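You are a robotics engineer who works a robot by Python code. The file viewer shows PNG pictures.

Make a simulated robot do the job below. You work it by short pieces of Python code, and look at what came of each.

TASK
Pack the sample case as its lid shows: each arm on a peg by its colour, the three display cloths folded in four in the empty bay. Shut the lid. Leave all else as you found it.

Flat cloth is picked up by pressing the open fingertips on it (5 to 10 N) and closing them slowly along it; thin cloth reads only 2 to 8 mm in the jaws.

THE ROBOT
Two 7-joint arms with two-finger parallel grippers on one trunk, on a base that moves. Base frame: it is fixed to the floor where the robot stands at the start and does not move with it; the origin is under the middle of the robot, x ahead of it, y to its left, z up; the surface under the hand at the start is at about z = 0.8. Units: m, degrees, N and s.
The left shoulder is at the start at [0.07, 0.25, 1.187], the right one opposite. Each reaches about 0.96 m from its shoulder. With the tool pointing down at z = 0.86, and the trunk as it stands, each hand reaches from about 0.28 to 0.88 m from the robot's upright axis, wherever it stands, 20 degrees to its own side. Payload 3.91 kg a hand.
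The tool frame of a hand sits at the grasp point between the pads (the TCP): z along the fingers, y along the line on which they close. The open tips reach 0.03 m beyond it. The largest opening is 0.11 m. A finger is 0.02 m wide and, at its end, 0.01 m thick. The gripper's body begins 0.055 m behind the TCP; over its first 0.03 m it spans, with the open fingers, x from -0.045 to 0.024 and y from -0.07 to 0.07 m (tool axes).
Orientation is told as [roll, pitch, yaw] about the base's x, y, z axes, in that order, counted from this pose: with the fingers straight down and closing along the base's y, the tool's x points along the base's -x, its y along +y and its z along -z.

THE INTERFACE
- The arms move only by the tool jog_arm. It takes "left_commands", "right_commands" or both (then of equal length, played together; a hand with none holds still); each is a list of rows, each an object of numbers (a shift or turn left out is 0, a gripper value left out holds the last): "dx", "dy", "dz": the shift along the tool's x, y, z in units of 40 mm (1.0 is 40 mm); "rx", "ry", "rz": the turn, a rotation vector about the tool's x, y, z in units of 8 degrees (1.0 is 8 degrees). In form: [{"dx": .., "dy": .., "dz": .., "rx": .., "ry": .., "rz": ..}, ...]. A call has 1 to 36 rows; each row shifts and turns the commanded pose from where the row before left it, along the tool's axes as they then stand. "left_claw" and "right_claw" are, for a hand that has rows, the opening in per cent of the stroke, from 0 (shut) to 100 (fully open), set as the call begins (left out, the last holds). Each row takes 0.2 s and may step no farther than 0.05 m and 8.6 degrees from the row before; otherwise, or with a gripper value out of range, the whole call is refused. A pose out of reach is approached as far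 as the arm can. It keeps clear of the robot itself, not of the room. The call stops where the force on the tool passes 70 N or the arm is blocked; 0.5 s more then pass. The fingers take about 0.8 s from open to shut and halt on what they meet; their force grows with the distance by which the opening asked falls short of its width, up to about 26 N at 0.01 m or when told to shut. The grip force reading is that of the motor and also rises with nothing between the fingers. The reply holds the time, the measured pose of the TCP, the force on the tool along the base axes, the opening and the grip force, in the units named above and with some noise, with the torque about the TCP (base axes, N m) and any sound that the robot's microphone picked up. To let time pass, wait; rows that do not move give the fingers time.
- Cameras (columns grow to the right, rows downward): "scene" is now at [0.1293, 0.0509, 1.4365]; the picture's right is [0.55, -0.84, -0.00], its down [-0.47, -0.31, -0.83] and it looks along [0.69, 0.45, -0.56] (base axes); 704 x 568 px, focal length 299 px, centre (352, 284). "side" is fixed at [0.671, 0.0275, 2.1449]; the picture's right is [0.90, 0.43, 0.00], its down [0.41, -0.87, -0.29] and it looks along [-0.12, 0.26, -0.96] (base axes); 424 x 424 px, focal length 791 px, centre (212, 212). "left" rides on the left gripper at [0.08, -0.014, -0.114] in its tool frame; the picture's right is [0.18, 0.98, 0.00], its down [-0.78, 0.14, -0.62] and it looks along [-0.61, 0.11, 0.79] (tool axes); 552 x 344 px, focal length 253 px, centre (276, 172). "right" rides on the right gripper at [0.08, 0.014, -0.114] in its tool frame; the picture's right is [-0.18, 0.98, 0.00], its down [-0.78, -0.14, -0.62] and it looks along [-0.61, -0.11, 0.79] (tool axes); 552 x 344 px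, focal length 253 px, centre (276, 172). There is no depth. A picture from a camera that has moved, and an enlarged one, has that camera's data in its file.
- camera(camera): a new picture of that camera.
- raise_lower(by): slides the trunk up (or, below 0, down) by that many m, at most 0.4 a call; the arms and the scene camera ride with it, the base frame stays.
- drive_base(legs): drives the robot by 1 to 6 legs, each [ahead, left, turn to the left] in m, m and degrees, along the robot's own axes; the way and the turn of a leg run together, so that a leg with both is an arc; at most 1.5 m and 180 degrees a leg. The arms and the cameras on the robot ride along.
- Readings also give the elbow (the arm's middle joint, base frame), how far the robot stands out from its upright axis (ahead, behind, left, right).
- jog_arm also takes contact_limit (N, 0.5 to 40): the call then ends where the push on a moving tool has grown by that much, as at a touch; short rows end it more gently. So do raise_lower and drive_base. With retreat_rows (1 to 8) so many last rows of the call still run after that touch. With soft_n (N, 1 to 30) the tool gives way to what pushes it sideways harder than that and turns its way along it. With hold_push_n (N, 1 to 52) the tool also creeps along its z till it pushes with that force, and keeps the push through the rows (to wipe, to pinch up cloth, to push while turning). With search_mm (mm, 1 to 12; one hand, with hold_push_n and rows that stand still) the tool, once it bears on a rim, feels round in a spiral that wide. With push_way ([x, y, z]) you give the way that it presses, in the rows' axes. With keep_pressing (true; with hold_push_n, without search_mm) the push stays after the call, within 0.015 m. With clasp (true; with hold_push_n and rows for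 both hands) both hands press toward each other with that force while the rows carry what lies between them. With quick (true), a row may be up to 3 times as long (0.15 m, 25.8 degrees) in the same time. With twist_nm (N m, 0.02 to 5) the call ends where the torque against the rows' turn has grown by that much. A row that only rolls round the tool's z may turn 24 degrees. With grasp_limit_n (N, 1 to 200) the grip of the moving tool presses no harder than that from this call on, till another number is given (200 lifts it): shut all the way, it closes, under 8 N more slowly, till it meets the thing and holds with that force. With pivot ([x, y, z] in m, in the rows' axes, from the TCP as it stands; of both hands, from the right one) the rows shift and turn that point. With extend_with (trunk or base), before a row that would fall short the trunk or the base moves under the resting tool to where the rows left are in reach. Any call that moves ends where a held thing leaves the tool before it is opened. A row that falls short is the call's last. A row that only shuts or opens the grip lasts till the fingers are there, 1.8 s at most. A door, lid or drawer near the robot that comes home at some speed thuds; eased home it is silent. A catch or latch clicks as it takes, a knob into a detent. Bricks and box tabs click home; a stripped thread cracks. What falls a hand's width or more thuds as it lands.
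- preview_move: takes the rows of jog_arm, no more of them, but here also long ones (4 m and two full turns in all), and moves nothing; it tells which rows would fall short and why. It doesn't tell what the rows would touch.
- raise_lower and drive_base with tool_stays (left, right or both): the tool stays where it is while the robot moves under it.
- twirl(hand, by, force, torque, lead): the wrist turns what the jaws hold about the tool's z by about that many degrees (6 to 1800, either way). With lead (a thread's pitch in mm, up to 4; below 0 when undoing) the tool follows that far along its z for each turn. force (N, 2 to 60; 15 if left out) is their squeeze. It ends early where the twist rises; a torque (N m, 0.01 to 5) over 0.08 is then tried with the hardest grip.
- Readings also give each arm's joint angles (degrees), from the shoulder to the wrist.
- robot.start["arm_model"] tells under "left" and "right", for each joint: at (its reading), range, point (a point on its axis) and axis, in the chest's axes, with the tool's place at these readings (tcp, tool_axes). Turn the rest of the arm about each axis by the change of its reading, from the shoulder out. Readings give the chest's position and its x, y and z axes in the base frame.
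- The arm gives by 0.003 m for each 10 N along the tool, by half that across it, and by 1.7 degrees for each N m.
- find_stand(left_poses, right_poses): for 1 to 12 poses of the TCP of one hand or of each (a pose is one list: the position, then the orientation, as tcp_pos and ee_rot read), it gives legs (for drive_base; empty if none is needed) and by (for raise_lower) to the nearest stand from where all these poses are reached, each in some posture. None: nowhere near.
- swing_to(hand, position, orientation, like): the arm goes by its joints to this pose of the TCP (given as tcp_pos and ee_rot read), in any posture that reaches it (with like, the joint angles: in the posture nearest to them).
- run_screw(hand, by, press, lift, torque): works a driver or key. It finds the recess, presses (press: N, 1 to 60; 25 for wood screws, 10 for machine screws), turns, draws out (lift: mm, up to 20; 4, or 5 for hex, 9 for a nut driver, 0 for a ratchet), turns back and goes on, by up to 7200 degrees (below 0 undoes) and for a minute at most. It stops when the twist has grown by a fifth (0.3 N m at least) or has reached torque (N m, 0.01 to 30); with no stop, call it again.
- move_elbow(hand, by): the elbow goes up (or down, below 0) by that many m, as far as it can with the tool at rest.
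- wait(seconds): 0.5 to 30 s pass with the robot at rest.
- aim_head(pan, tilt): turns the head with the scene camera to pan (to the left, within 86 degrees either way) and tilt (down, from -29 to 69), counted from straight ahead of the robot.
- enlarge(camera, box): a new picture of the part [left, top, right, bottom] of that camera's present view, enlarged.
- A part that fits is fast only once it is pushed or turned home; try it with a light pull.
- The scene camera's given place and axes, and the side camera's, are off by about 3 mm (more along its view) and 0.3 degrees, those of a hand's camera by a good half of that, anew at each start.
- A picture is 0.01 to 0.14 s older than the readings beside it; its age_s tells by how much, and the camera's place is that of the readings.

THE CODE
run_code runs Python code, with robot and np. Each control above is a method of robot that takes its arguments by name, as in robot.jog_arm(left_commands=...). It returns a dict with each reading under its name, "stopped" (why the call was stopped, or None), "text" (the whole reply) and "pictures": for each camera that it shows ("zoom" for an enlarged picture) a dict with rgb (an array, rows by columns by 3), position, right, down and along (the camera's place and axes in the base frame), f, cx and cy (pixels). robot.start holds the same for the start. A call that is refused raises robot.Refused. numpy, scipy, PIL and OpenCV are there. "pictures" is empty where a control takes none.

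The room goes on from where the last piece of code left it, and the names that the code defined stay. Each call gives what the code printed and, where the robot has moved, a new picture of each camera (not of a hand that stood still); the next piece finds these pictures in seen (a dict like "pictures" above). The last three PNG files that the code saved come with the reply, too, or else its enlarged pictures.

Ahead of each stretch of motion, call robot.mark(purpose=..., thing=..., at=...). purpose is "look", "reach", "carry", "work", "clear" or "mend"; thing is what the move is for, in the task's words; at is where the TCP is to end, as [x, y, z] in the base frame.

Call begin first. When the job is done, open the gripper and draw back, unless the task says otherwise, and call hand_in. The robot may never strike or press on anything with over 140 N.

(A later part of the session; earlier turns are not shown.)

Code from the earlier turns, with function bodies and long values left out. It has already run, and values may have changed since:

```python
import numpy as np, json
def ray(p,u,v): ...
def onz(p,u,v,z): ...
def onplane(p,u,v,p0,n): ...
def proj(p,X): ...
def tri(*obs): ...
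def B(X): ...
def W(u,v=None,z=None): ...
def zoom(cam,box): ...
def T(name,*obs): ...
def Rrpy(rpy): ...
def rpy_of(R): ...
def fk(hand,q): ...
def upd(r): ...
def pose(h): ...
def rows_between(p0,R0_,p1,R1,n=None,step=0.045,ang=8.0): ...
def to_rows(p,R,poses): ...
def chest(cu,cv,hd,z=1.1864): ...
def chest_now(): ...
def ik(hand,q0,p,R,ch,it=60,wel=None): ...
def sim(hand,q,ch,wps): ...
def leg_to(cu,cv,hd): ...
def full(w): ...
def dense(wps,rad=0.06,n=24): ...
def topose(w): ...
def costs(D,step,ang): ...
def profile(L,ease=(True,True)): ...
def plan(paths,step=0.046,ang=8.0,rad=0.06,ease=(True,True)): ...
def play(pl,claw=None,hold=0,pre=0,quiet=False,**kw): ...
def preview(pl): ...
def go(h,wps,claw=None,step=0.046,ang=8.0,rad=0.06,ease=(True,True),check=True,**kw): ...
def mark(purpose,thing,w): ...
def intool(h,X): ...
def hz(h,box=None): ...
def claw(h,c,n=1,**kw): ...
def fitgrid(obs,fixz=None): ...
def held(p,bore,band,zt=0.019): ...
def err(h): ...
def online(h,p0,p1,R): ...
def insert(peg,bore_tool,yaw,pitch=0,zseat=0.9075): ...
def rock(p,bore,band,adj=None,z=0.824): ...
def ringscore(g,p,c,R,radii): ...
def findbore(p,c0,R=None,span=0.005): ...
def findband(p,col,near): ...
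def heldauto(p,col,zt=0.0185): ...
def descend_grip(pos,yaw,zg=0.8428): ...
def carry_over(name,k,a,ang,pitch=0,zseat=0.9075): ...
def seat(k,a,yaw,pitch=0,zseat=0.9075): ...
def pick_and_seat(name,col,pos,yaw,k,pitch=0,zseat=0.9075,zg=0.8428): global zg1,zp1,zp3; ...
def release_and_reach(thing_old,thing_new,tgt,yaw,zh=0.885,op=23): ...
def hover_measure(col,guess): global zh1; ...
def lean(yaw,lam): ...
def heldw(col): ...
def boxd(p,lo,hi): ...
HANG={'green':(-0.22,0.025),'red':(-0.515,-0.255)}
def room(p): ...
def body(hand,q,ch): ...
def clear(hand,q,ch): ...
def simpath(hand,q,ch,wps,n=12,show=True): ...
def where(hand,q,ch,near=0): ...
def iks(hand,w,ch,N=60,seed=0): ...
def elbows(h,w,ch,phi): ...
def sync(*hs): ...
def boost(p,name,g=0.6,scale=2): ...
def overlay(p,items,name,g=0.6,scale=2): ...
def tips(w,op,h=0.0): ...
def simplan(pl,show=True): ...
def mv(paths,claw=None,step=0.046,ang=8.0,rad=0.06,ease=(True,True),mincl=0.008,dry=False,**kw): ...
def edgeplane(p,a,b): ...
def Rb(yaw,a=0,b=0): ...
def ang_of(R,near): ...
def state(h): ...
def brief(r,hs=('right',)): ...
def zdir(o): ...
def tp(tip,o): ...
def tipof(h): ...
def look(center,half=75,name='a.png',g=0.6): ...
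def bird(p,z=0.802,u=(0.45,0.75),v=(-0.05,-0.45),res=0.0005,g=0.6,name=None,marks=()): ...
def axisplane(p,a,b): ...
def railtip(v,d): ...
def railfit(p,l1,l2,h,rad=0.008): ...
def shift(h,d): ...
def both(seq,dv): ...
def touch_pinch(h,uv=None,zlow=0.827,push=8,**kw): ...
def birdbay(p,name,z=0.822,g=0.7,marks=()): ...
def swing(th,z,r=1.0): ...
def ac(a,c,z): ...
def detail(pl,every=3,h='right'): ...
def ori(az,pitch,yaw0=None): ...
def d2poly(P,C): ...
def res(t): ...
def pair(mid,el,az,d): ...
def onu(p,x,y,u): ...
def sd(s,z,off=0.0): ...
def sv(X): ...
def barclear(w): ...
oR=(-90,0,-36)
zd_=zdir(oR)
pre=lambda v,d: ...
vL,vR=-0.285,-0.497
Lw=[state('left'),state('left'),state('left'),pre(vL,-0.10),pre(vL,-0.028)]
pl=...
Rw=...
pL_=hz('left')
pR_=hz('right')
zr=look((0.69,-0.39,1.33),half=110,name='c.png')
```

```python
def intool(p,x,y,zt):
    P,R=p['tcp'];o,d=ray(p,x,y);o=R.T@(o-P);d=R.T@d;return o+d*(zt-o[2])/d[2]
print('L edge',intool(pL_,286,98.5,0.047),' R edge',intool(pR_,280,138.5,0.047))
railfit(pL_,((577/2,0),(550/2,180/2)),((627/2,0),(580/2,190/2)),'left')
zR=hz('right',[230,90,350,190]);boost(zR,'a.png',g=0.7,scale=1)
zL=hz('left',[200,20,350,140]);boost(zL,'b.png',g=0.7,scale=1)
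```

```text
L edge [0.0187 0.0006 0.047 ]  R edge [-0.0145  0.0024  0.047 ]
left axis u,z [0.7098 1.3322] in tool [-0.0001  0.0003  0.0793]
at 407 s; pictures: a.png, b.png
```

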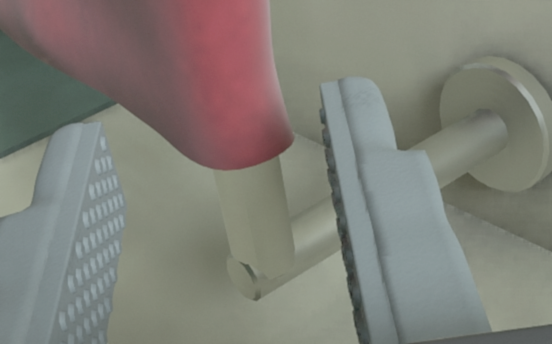

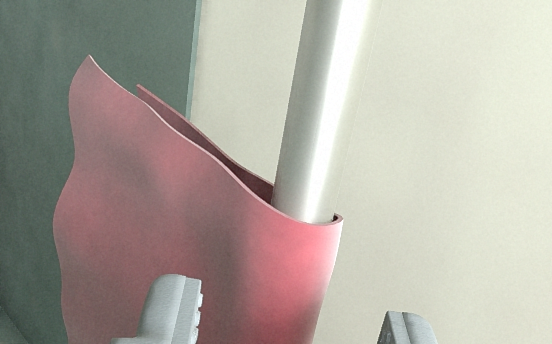

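```python
railfit(zL,((306,0),(275,195)),((377,0),(334,210)),'left')
railfit(zR,((213,172),(231,255)),((280,157),(295,262)),'right')
print(intool(zL,323,105,0.058),intool(zR,255,210,0.058))
print('edge L',intool(zL,312,223,0.047),'edge R',intool(zR,250,166,0.047))
# flap ends as seen by the left hand camera and scene camera
T('front corner',(zL,91,56),(zr,204,469));T('back corner',(zL,139,86),(zr,198,446))
T('top',(zL,343,217),(zr,179,261))
```

```text
left axis u,z [0.7107 1.3314] in tool [-0.0001  0.0005  0.0805]
right axis u,z [0.6962 1.3608] in tool [0.0002 0.0044 0.0478]
[ 0.042  -0.0004  0.058 ] [-0.033   0.0027  0.058 ]
edge L [0.0193 0.0015 0.047 ] edge R [-0.0146  0.0043  0.047 ]
front corner [ 0.7346 -0.0762  1.2402] [ 0.6913 -0.2601  1.2402] [0.0014 0.0014]
back corner [ 0.7481 -0.0783  1.2502] [ 0.7038 -0.2656  1.2502] [0.0009 0.0009]
top [ 0.7379 -0.0759  1.3649] [ 0.6945 -0.2607  1.3649] [0.0012 0.0012]
at 407 s; pictures: none, as the robot has not moved
```

```python
z2=look((0.70,-0.52,1.36),half=35,name='a.png')
P,R=pose('right')
for nm,a,b in (('post foot',(488,130),(430,184)),):
    X=T(nm,(zR,*a),(zr,*b))
print([proj(zR,W(0.690,-0.543,z))[0].round() for z in (1.345,1.35,1.355)],[proj(zR,W(0.782,-0.543,z))[0].round() for z in (1.345,1.35,1.355)])
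```

```text
post foot [ 0.8883 -0.3275  1.3557] [ 0.7761 -0.5421  1.3557] [0. 0.]
[array([214., 263.]), array([225., 272.]), array([237., 280.])] [array([473., 113.]), array([487., 118.]), array([501., 123.])]
at 407 s; pictures: a.png
```

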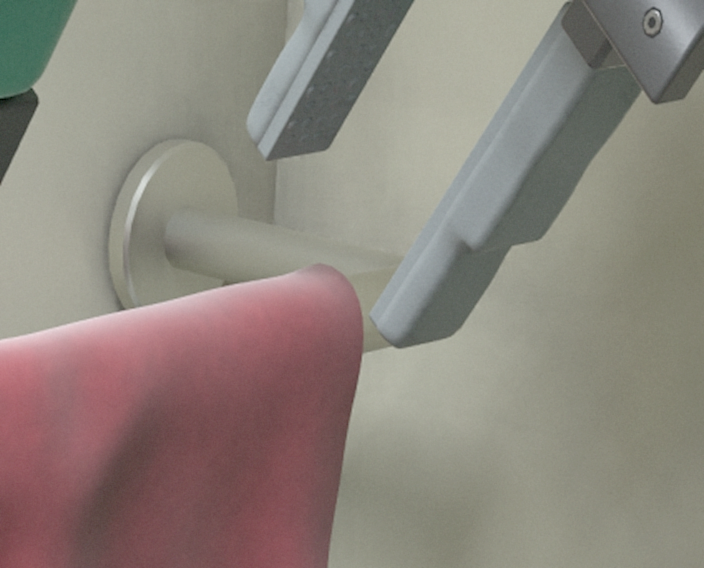

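```python
sync('left','right')
tl=shift('left',[0.0005,0.0005,0.0365]);tr=shift('right',[0.003,0.003,0.0345])
mark('reach','red display cloth',tr)
r=mv({'left':[shift('left',[0.0005,0.0005,0.012]),tl],'right':[shift('right',[0.003,0.003,0.012]),tr]},step=0.008,rad=0.004,mincl=-0.05,contact_limit=4)
if not r['stopped']:
    mark('work','red display cloth',tr)
    r=robot.jog_arm(left_commands=[{'dx':0.}]*2,right_commands=[{'dx':0.}]*2,left_claw=0,right_claw=0,grasp_limit_n=9);brief(r,('left','right'))
pL_=hz('left');pR_=hz('right');boost(pL_,'a.png',g=0.7,scale=2);boost(pR_,'b.png',g=0.7,scale=2)
zr=look((0.69,-0.39,1.33),half=110,name='c.png')
```

```text
sim left n 7 q [ 118.  -10. -104.   45.   87.  -91.  -11.] err 0.000 limit 12 elb [0.5  0.08 1.46] (0.052, 'red', 'motor')
sim right n 7 q [102.  25. -69.  46. -96.  81. -97.] err 0.000 limit 32 elb [ 0.25 -0.43  1.37] (0.026, 'rwall', 'fore')
left rows 7 err mm [0.9 1.2 0.5] rot err [ 0.  0. -0.]
right rows 7 err mm [0.6 0.5 0.4] rot err [0. 0. 0.]
t 410.4 stopped None
left uvz [ 0.6857 -0.2811  1.3675] ang [-89.9   0.1 -35.9] F [-0.9  0.4 -0.3] w 0.0395 gf 0.1 q [118.6, -9.6, -103.2, 45.7, 86.7, -91.6, -10.3] elb [0.504 0.084 1.466]
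right uvz [ 0.6878 -0.4934  1.3711] ang [-90.   -0.2 -35.8] F [ 0.  -0.2  1.7] w 0.0395 gf 0.1 q [102.2, 25.8, -69.0, 47.0, -96.1, 80.8, -97.0] elb [ 0.244 -0.425  1.367]
t 412.3 stopped None
left uvz [ 0.6852 -0.2813  1.3675] ang [-89.8   0.  -35.8] F [-1.6  0.5 -0.7] w 0.0186 gf 7.8 q [118.6, -9.5, -103.1, 45.7, 86.7, -91.7, -10.2] elb [0.505 0.085 1.466]
right uvz [ 0.6868 -0.4945  1.3704] ang [-90.2  -0.  -35.5] F [-2.3 -0.   1.5] w 0.0182 gf 7.3 q [102.2, 25.6, -69.0, 46.6, -95.9, 81.2, -97.0] elb [ 0.245 -0.424  1.367]
at 412 s; pictures: scene, right, left, side, a.png, b.png, c.png
```

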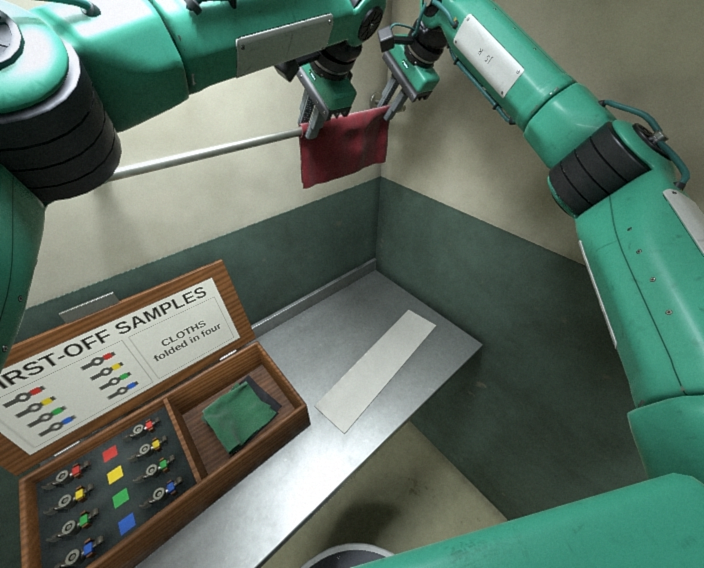

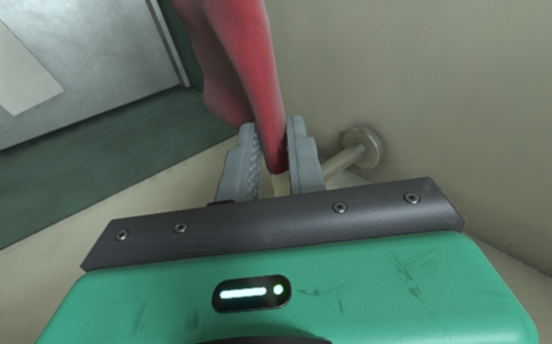

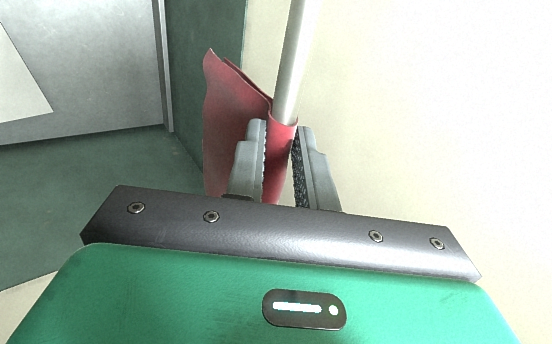

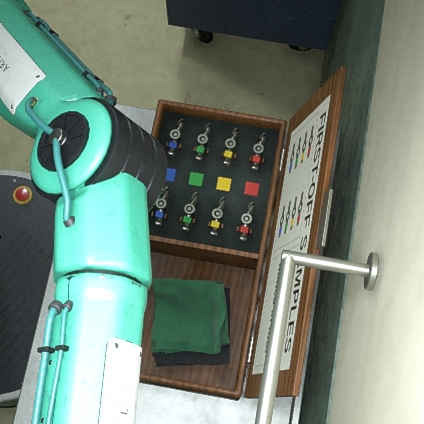

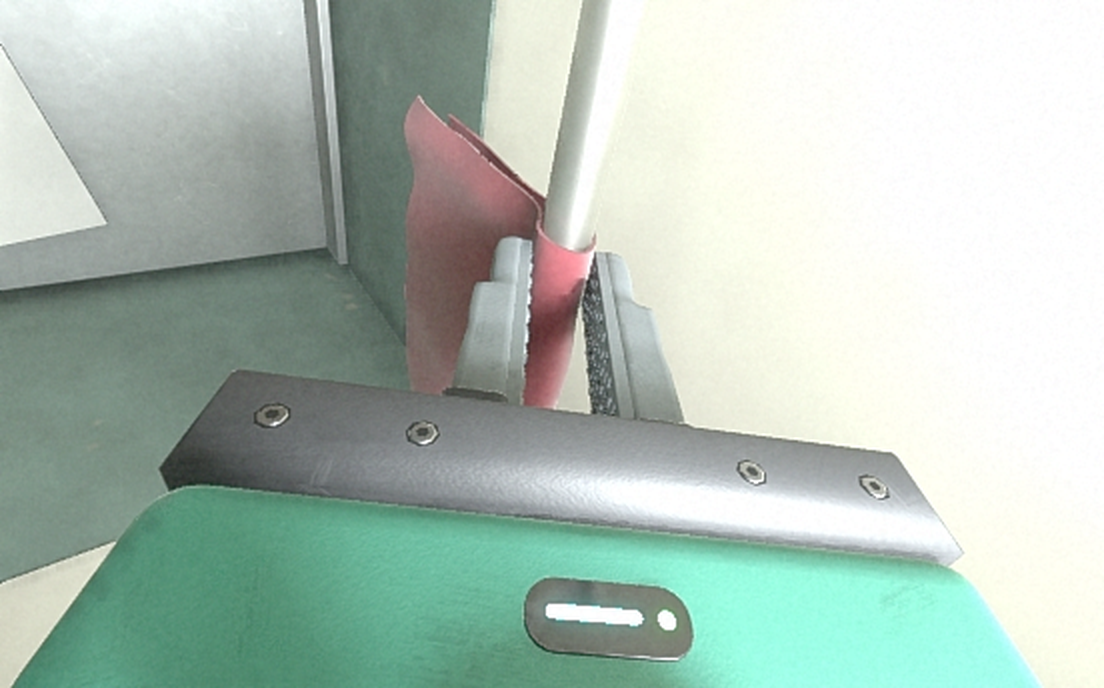

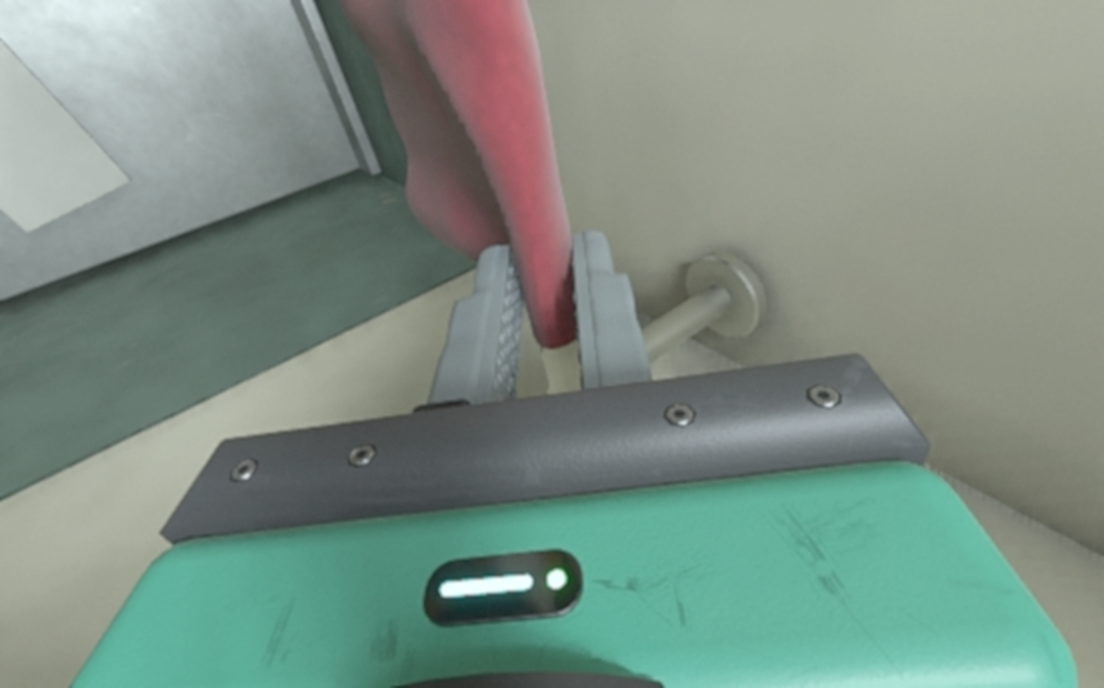

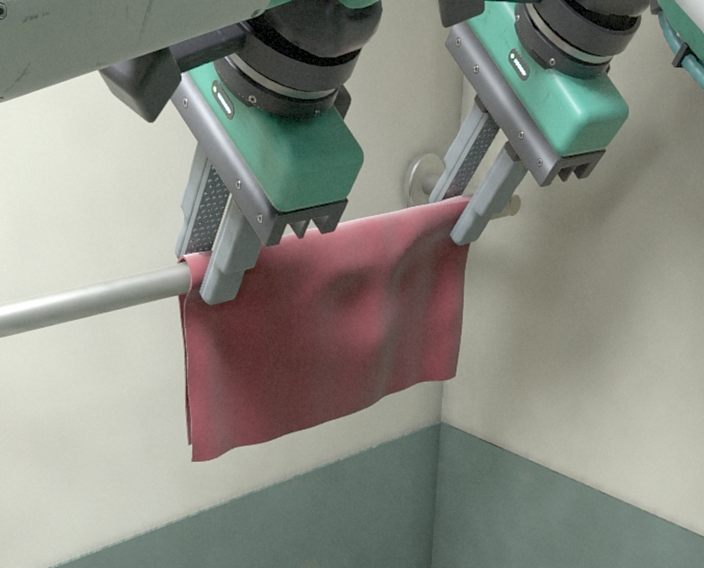

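```python
tl=shift('left',[0,0,-0.021]);tr=shift('right',[0,0,-0.021])
mark('work','red display cloth',tr)
r=mv({'left':[tl],'right':[tr]},step=0.0022,mincl=-0.05,ease=(False,False))
pL_=hz('left');pR_=hz('right');boost(pL_,'a.png',g=0.7,scale=2);boost(pR_,'b.png',g=0.7,scale=2)
zr=look((0.69,-0.39,1.33),half=110,name='c.png')
```

```text
sim left n 10 q [ 120.  -10. -102.   45.   87.  -93.  -11.] err 0.000 limit 13 elb [0.5  0.08 1.47] (0.054, 'red', 'motor')
sim right n 10 q [103.  26. -69.  47. -96.  82. -97.] err 0.000 limit 33 elb [ 0.24 -0.43  1.37] (0.028, 'rwall', 'fore')
left rows 10 err mm [ 0.8  1.2 -0.1] rot err [ 0.   0.1 -0.2]
right rows 10 err mm [ 1.  -0.   0.5] rot err [0.1 0.2 0.2]
t 415.3 stopped None
left uvz [ 0.6733 -0.2811  1.3839] ang [-89.7   0.2 -35.9] F [-0.9  0.4 -0.3] w 0.003 gf 8.3 q [119.8, -10.1, -101.9, 45.4, 86.9, -93.3, -10.2] elb [0.499 0.083 1.473]
right uvz [ 0.6759 -0.4938  1.3882] ang [-90.1   0.  -35.7] F [-0.1 -0.2  1.9] w 0.0027 gf 8.2 q [103.4, 26.7, -68.7, 48.0, -95.5, 82.6, -96.4] elb [ 0.238 -0.427  1.374]
at 416 s; pictures: scene, right, left, side, a.png, b.png, c.png
```

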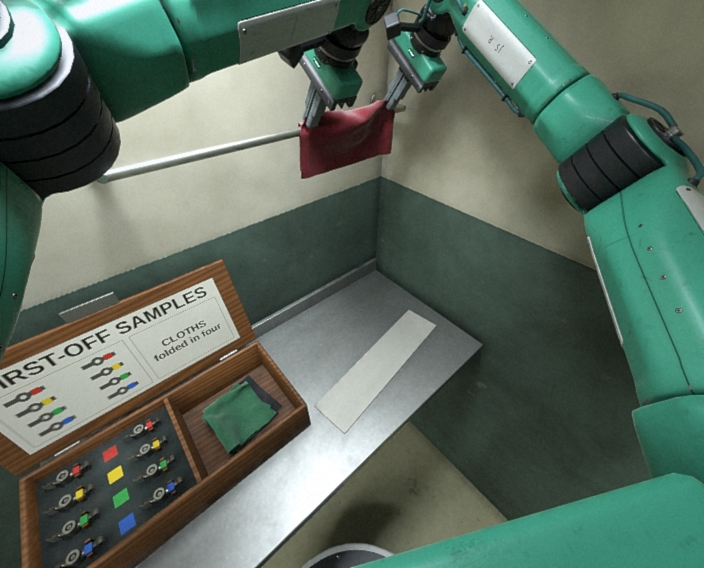

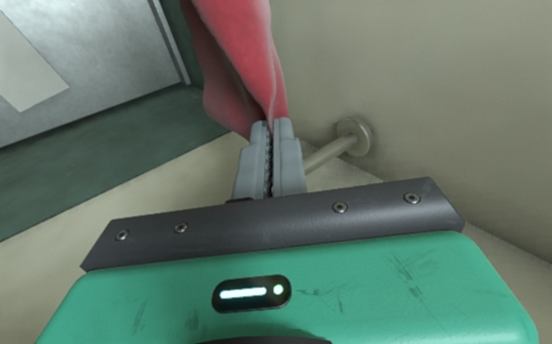

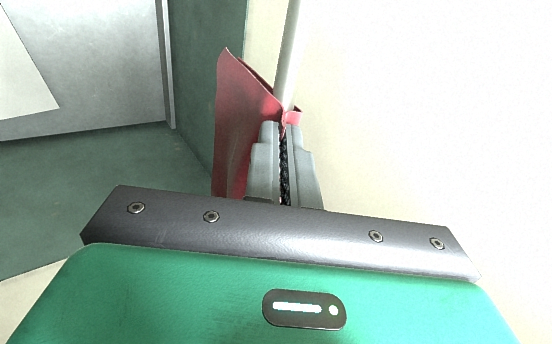

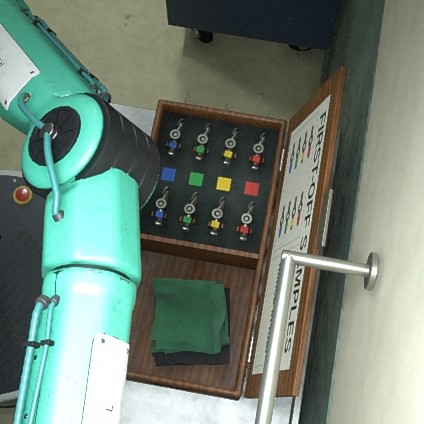

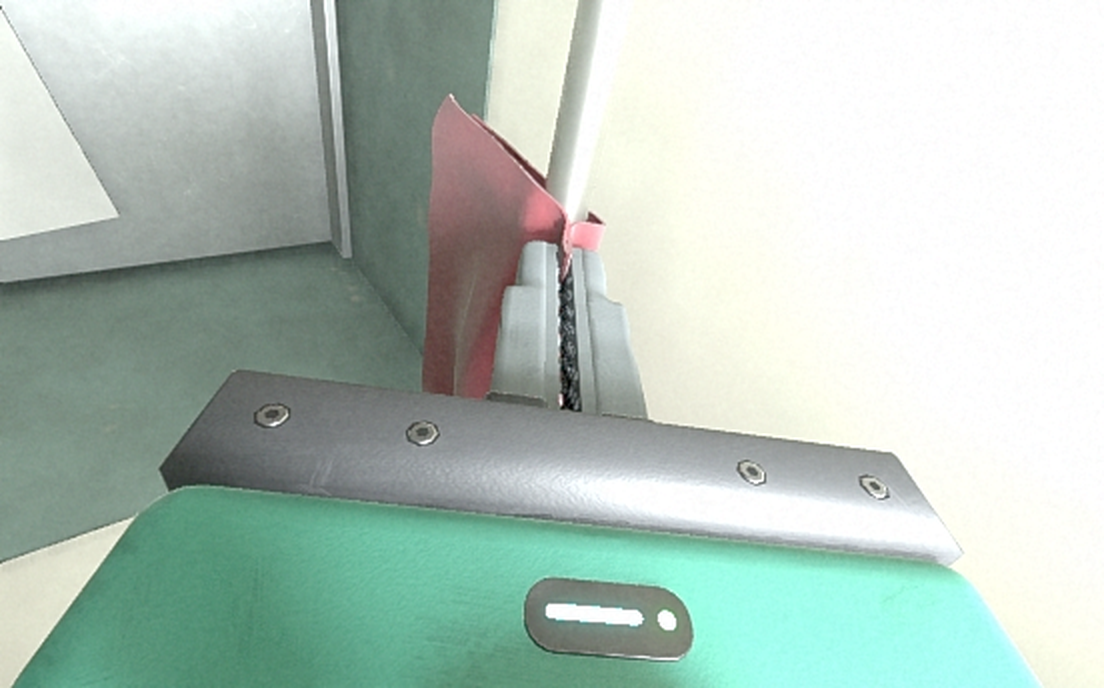

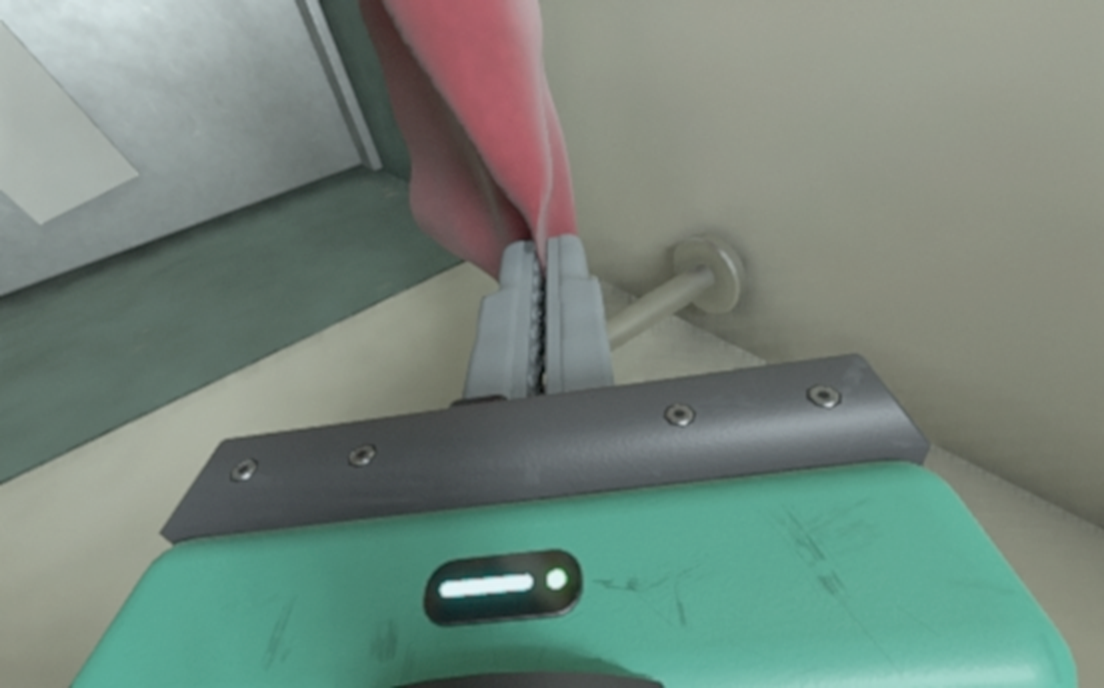

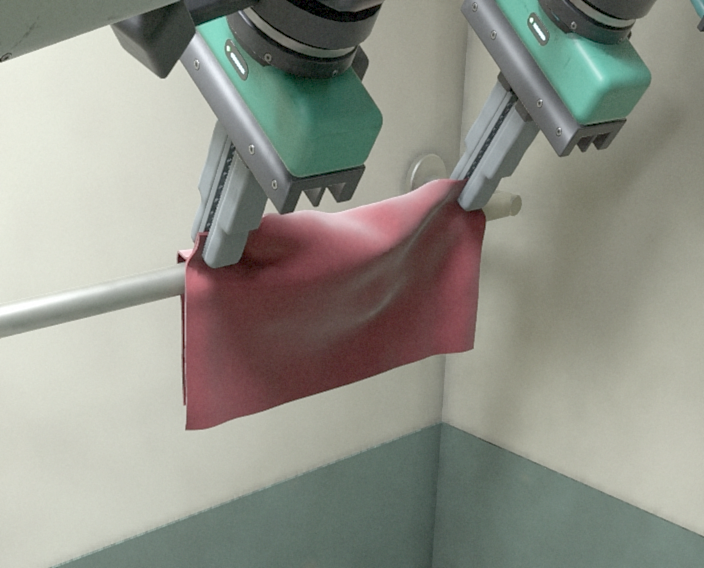

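```python
import linecache
keys=[k for k in linecache.cache if k.startswith('code')]
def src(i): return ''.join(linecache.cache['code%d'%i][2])
idx=sorted(int(k[4:]) for k in keys)
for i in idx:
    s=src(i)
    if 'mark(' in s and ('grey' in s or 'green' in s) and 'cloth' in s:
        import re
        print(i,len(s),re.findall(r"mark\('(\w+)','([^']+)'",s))
```

```text
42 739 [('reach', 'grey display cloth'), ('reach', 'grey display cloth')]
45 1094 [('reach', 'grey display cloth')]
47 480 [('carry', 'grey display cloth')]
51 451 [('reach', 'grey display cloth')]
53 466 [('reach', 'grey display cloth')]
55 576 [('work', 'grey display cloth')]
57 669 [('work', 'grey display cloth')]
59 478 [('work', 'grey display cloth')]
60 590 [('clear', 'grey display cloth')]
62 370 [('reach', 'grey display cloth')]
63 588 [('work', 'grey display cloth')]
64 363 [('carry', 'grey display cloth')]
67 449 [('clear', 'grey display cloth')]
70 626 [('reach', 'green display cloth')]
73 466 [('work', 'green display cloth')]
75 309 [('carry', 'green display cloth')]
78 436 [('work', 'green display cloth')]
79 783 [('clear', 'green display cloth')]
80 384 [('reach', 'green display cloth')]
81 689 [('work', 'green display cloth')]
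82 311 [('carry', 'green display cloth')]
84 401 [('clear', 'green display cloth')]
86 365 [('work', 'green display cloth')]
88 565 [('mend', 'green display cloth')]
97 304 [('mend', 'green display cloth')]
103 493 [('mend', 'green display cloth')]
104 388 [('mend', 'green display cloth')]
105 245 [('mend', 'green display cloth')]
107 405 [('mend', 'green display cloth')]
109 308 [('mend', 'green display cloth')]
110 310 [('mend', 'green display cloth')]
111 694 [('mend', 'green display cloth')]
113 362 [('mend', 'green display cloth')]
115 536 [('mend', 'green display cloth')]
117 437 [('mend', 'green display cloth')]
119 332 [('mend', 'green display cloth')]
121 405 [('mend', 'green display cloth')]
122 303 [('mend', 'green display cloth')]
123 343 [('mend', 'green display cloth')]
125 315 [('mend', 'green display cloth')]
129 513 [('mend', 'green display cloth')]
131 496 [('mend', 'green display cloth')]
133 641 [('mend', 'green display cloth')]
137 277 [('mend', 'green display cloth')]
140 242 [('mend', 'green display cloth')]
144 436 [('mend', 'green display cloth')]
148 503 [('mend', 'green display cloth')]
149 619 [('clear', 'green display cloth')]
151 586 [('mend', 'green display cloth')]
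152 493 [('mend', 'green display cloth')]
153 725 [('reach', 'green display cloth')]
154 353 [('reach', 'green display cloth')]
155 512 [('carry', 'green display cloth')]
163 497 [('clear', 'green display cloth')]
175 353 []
at 416 s; pictures: none, as the robot has not moved
```

```python
sync('left','right');print(tipof('left'),tipof('right'))
HANG.pop('red',None)
def both2(seq):
    "seq: (u,v_mid,z,aL,aR,b,dv)"
    return {'left':[tp((u,v+dv/2,z),(-90,al,b)) for u,v,z,al,ar,b,dv in seq],'right':[tp((u,v-dv/2,z),(-90,ar,b)) for u,v,z,al,ar,b,dv in seq]}
seq1=[(0.678,-0.3875,1.392,0,0,-35,0.215),(0.64,-0.383,1.455,0,0,-32,0.217),(0.59,-0.36,1.43,0,0,-25,0.217),(0.59,-0.262,1.17,3,0,-20,0.217),(0.715,-0.249,0.96,6,0,-38,0.217)]
P1=both2(seq1);pl=mv(P1,dry=True,step=0.035,rad=0.05);detail(pl,2);detail(pl,3,'left')
```

```text
[ 0.6909 -0.281   1.3596] [ 0.6934 -0.4938  1.3638]
sim left n 21 q [  95.    8. -121.   82.   63.  -77.   23.] err 0.000 limit 10 elb [0.61 0.16 1.31] (0.045, 'rail', 'fore')
sim right n 21 q [  71.   29.  -80.   74. -119.   50.  -70.] err 0.000 limit 16 elb [ 0.22 -0.44  1.16] (0.013, 'rwall', 'elbow')
0 [ 0.669 -0.494  1.401] [-90.   0. -35.] [105.  26. -69.  46. -95.  84. -97.] arms 0.054 wrist cam {'rwall': (0.027, 'fore')}
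2 [ 0.639 -0.493  1.454] [-90.   0. -33.] [110.  26. -69.  44. -94.  91. -98.] arms 0.056 wrist cam {'rwall': (0.028, 'fore')}
4 [ 0.587 -0.471  1.456] [-90.   0. -26.] [111.  31. -69.  55. -92.  99. -91.] arms 0.057 wrist cam {}
6 [ 0.578 -0.445  1.394] [-90.   0. -24.] [105.  35. -70.  68. -92.  98. -84.] arms 0.055 wrist cam {'rwall': (0.031, 'elbow')}
8 [ 0.579 -0.42   1.329] [-90.   0. -23.] [100.  38. -71.  77. -93.  94. -78.] arms 0.053 wrist cam {'rwall': (0.019, 'elbow')}
10 [ 0.579 -0.396  1.265] [-90.   0. -21.] [ 95.  39. -73.  84. -95.  90. -74.] arms 0.051 wrist cam {'rwall': (0.014, 'elbow')}
12 [ 0.585 -0.374  1.199] [-90.   0. -21.] [ 89.  39. -75.  88. -98.  85. -70.] arms 0.049 wrist cam {'rwall': (0.013, 'elbow')}
14 [ 0.613 -0.367  1.137] [-90.   0. -25.] [  84.   37.  -77.   87. -104.   76.  -69.] arms 0.047 wrist cam {'rwall': (0.018, 'elbow')}
16 [ 0.646 -0.363  1.076] [-90.   0. -30.] [  78.   35.  -78.   84. -111.   66.  -69.] arms 0.045 wrist cam {'rwall': (0.029, 'elbow')}
18 [ 0.679 -0.359  1.015] [-90.   0. -35.] [  73.   31.  -79.   78. -116.   55.  -69.] arms 0.043 wrist cam {}
20 [ 0.697 -0.358  0.984] [-90.   0. -38.] [  71.   29.  -80.   74. -119.   50.  -70.] arms 0.042 wrist cam {}
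0 [ 0.668 -0.281  1.398] [-90.   0. -35.] [ 120.  -11. -101.   43.   88.  -94.  -12.] arms 0.054 cam wrist {}
3 [ 0.613 -0.269  1.472] [-90.   0. -30.] [ 126.  -13.  -96.   39.   93. -103.  -15.] arms 0.057 cam wrist {}
6 [ 0.578 -0.228  1.394] [-90.   1. -24.] [ 123.   -1.  -94.   65.   98. -102.    2.] arms 0.055 cam wrist {}
9 [ 0.579 -0.192  1.297] [-90.   2. -22.] [117.   6. -97.  81.  96. -97.  10.] arms 0.052 cam wrist {}
12 [ 0.585 -0.159  1.199] [-90.   3. -21.] [ 111.   11. -102.   91.   91.  -91.   16.] arms 0.049 cam wrist {}
15 [ 0.63  -0.15   1.106] [-90.   4. -28.] [ 105.   11. -110.   91.   79.  -85.   19.] arms 0.046 cam wrist {}
18 [ 0.679 -0.145  1.015] [-90.   6. -35.] [  98.    9. -119.   85.   67.  -79.   22.] arms 0.043 cam wrist {}
20 [ 0.697 -0.143  0.983] [-90.   6. -38.] [  95.    8. -121.   82.   63.  -77.   23.] arms 0.042 cam wrist {}
at 416 s; pictures: scene, side
```

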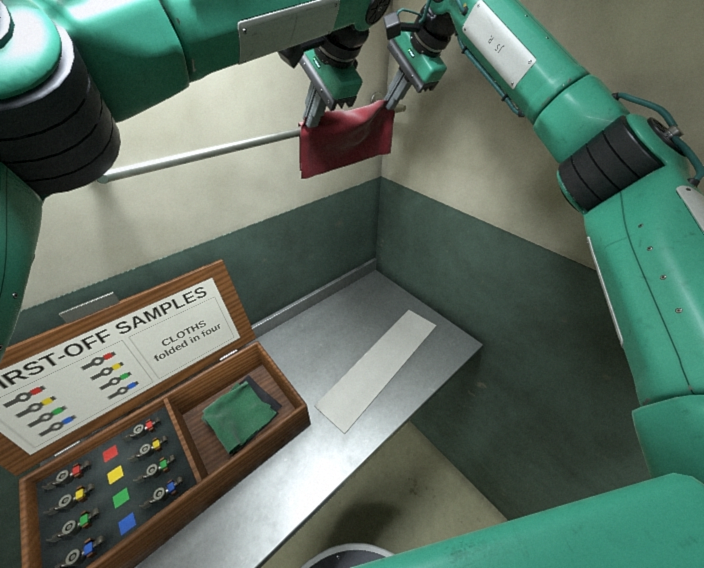

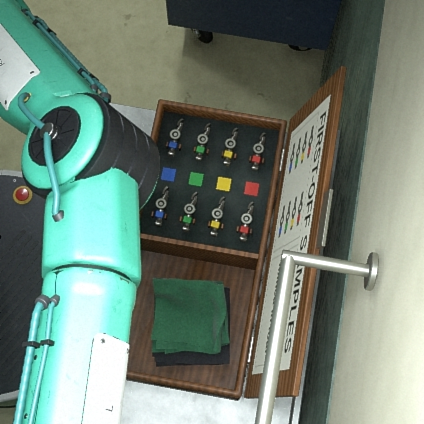

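```python
seq1=[(0.678,-0.3875,1.392,0,0,-35,0.215),(0.64,-0.383,1.458,0,0,-32,0.217),(0.59,-0.345,1.435,0,0,-25,0.217),(0.595,-0.238,1.17,3,0,-20,0.217),(0.715,-0.249,0.96,6,0,-38,0.217)]
P1=both2(seq1);pl=mv(P1,dry=True,step=0.03,rad=0.05)
mark('carry','red display cloth',P1['right'][-1])
r=robot.jog_arm(left_commands=[{'dx':0.}]*2,right_commands=[{'dx':0.}]*2,left_claw=0,right_claw=0,grasp_limit_n=200);brief(r,('left','right'))
if min(r['left_grip_width'],r['right_grip_width'])>0.0008:
    r=mv(P1,step=0.03,rad=0.05,hold=1)
zq1=look((0.70,-0.249,0.90),half=60,g=0.7)
zl=hz('left',[150,0,400,190]);boost(zl,'b.png',g=0.8)
zr_=hz('right',[130,0,380,190]);boost(zr_,'c.png',g=0.8)
```

```text
sim left n 25 q [  95.    8. -121.   82.   63.  -78.   22.] err 0.000 limit 9 elb [0.61 0.16 1.31] (0.044, 'rail', 'fore')
sim right n 25 q [  71.   29.  -80.   74. -119.   50.  -70.] err 0.000 limit 15 elb [ 0.22 -0.44  1.17] (0.017, 'rwall', 'elbow')
t 416.7 stopped None
left uvz [ 0.6734 -0.2813  1.3842] ang [-89.7   0.2 -35.9] F [-0.6  0.5 -0.5] w 0.0027 gf 26.1 q [119.9, -10.2, -101.9, 45.3, 86.9, -93.4, -10.3] elb [0.497 0.083 1.473]
right uvz [ 0.6759 -0.494   1.3882] ang [-90.2   0.1 -35.7] F [-0.1 -0.2  1.9] w 0.0027 gf 26.0 q [103.4, 26.7, -68.7, 47.9, -95.4, 82.6, -96.5] elb [ 0.238 -0.427  1.374]
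sim left n 25 q [  95.    8. -121.   82.   63.  -78.   22.] err 0.000 limit 9 elb [0.61 0.16 1.31] (0.043, 'rail', 'fore')
sim right n 25 q [  71.   29.  -80.   74. -119.   50.  -70.] err 0.000 limit 15 elb [ 0.22 -0.44  1.17] (0.017, 'rwall', 'elbow')
left rows 26 err mm [ 1.2 -1.  -0.3] rot err [ 0.3 -0.2 -0. ]
right rows 26 err mm [-0.9  0.1 -0.8] rot err [0.1 0.1 0.1]
t 423.1 stopped None
left uvz [ 0.6978 -0.1444  0.9832] ang [-90.1   5.8 -37.7] F [-0.7  0.4 -0.5] w 0.0027 gf 25.8 q [96.2, 7.2, -121.7, 82.4, 64.1, -76.9, 22.9] elb [0.607 0.164 1.314]
right uvz [ 0.6957 -0.3574  0.9828] ang [-90.    0.1 -37.9] F [0.2 0.1 1.5] w 0.0027 gf 25.6 q [70.5, 29.8, -79.3, 74.9, -119.2, 50.0, -69.4] elb [ 0.214 -0.436  1.166]
at 423 s; pictures: scene, right, left, side, a.png, b.png, c.png
```

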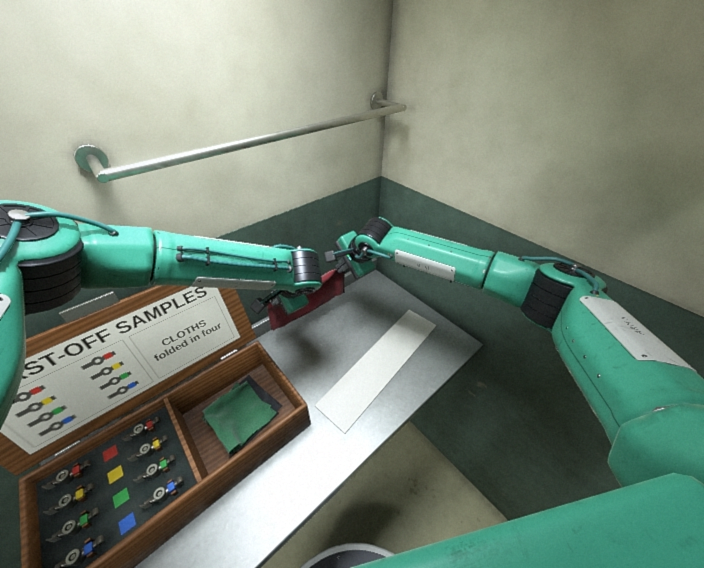

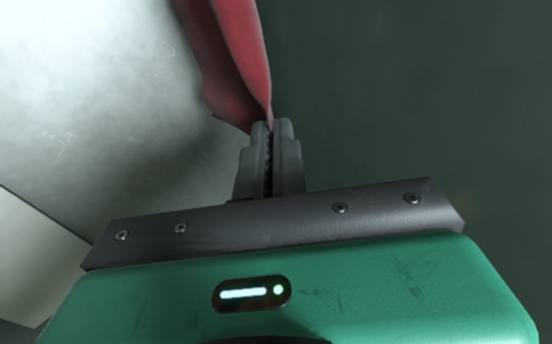

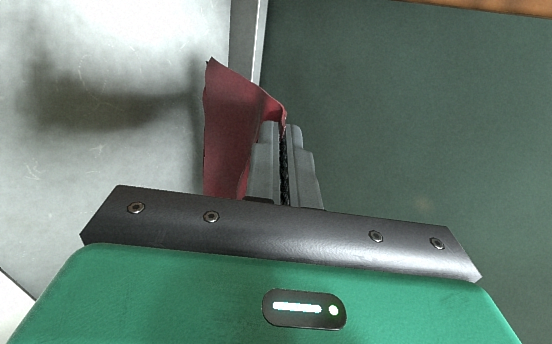

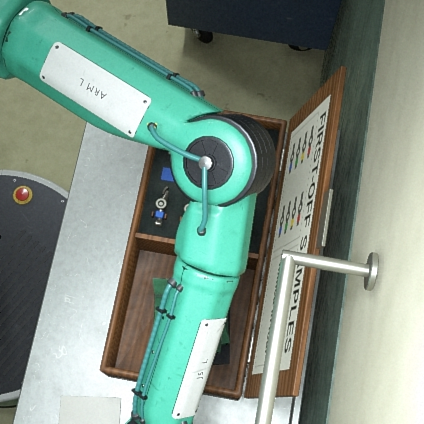

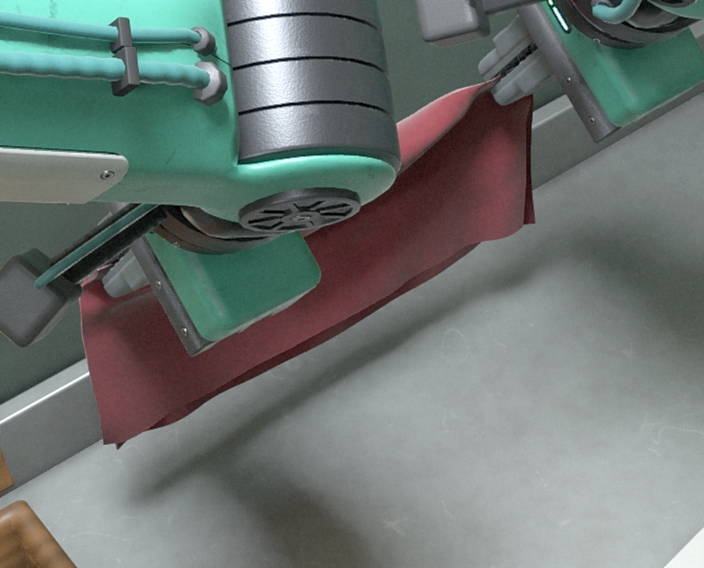

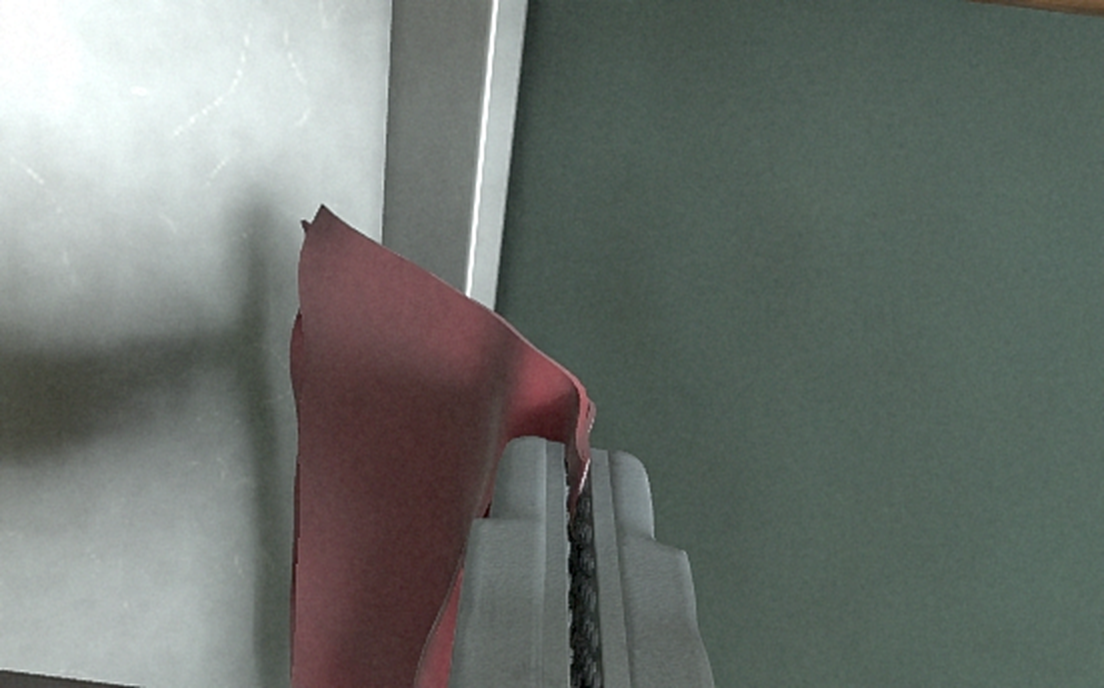

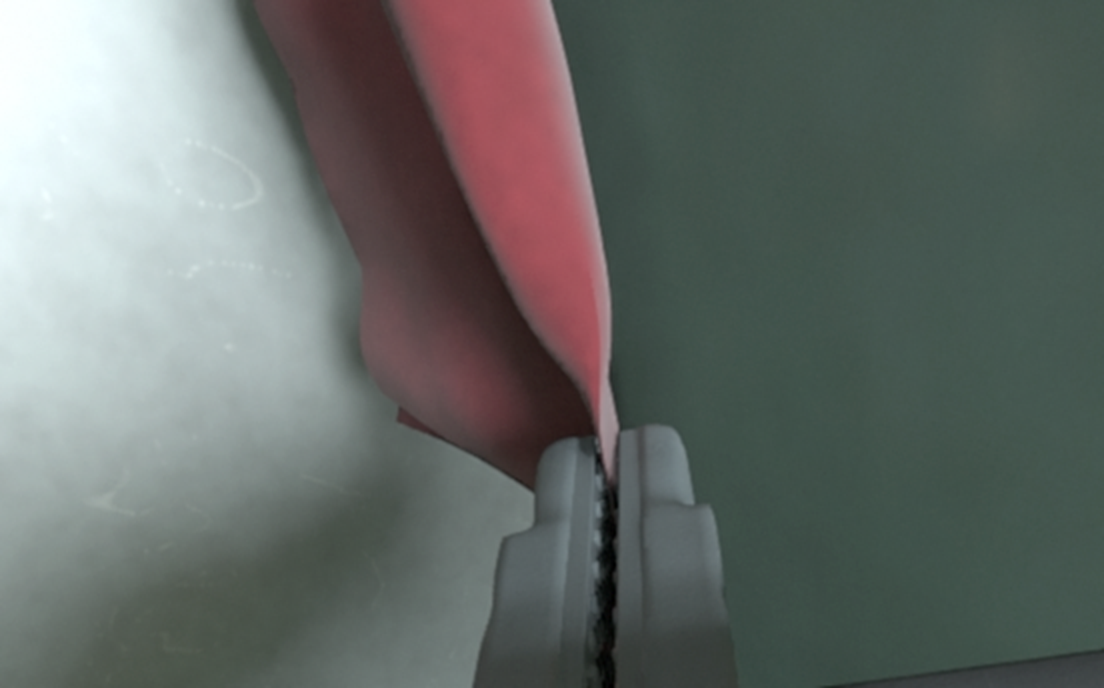

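```python
X=T('BL',(zq1,104,444),(zl,161,103));T('back BR',(zq1,535,222),(zr_,199,211))
hem=B(X)[2];print('hem',hem)
if abs(hem-0.84)<0.015:
    sync('left','right')
    seq2=[(0.722,-0.249,0.908,6,-38),(0.68,-0.249,0.887,6,-39),(0.615,-0.249,0.828,6,-40),(0.588,-0.249,0.811,6,-40)]
    P2=both(seq2,0.219)
    mark('work','red display cloth',P2['right'][-1])
    r=mv(P2,step=0.018,rad=0.02,hold=1,mincl=0.003)
    zq1=look((0.64,-0.249,0.82),half=60,g=0.7)
    Hl=hz('left');boost(Hl,'b.png',g=0.8)
    Hr=hz('right');boost(Hr,'c.png',g=0.7)
```

```text
BL [0.714  0.0709 0.8765] [ 0.7086 -0.1126  0.8765] [0.0014 0.0014]
back BR [ 0.789  -0.1838  0.8477] [ 0.7165 -0.378   0.8477] [0.0012 0.0012]
hem 0.876495602798583
at 423 s; pictures: none, as the robot has not moved
```

```python
o1,d1=ray(zq1,104,444);o2,d2=ray(zl,161,103);print(np.degrees(np.arccos(d1@d2/np.linalg.norm(d1)/np.linalg.norm(d2))))
for z in (0.84,0.85,0.86,0.876): print(z,B(onz(zq1,104,444,z)),B(onz(zl,161,103,z)),B(onz(zl,152,110,z)),B(onz(zq1,118,448,z)))
print(tipof('left'),tipof('right'))
```

```text
12.990464150176656
0.84 [ 0.7388 -0.1236  0.84  ] [ 0.7272 -0.1182  0.84  ] [ 0.7223 -0.1216  0.84  ] [ 0.7321 -0.1276  0.84  ]
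0.85 [ 0.7305 -0.1209  0.85  ] [ 0.7221 -0.1163  0.85  ] [ 0.7175 -0.1196  0.85  ] [ 0.7239 -0.1249  0.85  ]
0.86 [ 0.7221 -0.1183  0.86  ] [ 0.7171 -0.1144  0.86  ] [ 0.7127 -0.1175  0.86  ] [ 0.7157 -0.1222  0.86  ]
0.876 [ 0.7088 -0.1141  0.876 ] [ 0.7091 -0.1113  0.876 ] [ 0.705  -0.1142  0.876 ] [ 0.7025 -0.1179  0.876 ]
[ 0.7161 -0.1416  0.9596] [ 0.7141 -0.3574  0.9591]
at 423 s; pictures: none, as the robot has not moved
```

```python
sync('left','right')
seq2=[(0.722,-0.249,0.908,6,-38),(0.68,-0.249,0.887,6,-39),(0.615,-0.249,0.828,6,-40),(0.588,-0.249,0.811,6,-40)]
P2=both(seq2,0.219)
mark('work','red display cloth',P2['right'][-1])
r=mv(P2,step=0.018,rad=0.02,hold=1,mincl=0.003)
zq1=look((0.64,-0.249,0.82),half=60,g=0.7)
Hl=hz('left');boost(Hl,'b.png',g=0.8)
Hr=hz('right');boost(Hr,'c.png',g=0.7)
```

```text
sim left n 14 q [  82.   -3. -128.   83.   53.  -80.   43.] err 0.000 limit 19 elb [0.57 0.1  1.21] (0.011, 'case', 'cam')
sim right n 14 q [  53.   41.  -81.   87. -138.   37.  -58.] err 0.000 limit 26 elb [ 0.11 -0.46  1.1 ] (0.037, 'rwall', 'elbow')
left rows 15 err mm [ 0.2  0.5 -0.8] rot err [-0.3 -0.   0.1]
right rows 15 err mm [ 0.9 -1.1  0.1] rot err [-0.1 -0.1 -0.3]
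t 427.1 stopped None
left uvz [ 0.5689 -0.1419  0.833 ] ang [-90.2   6.  -40.3] F [-0.5  0.2 -0.4] w 0.0027 gf 26.3 q [79.7, -1.8, -125.7, 83.1, 50.7, -83.0, 41.3] elb [0.571 0.113 1.199]
right uvz [ 0.5696 -0.3596  0.8341] ang [-89.7  -0.1 -40.1] F [0.1 0.2 2.3] w 0.0027 gf 26.0 q [53.2, 41.5, -80.9, 87.4, -138.4, 36.8, -58.1] elb [ 0.106 -0.456  1.097]
at 427 s; pictures: scene, right, left, side, a.png, b.png, c.png
```

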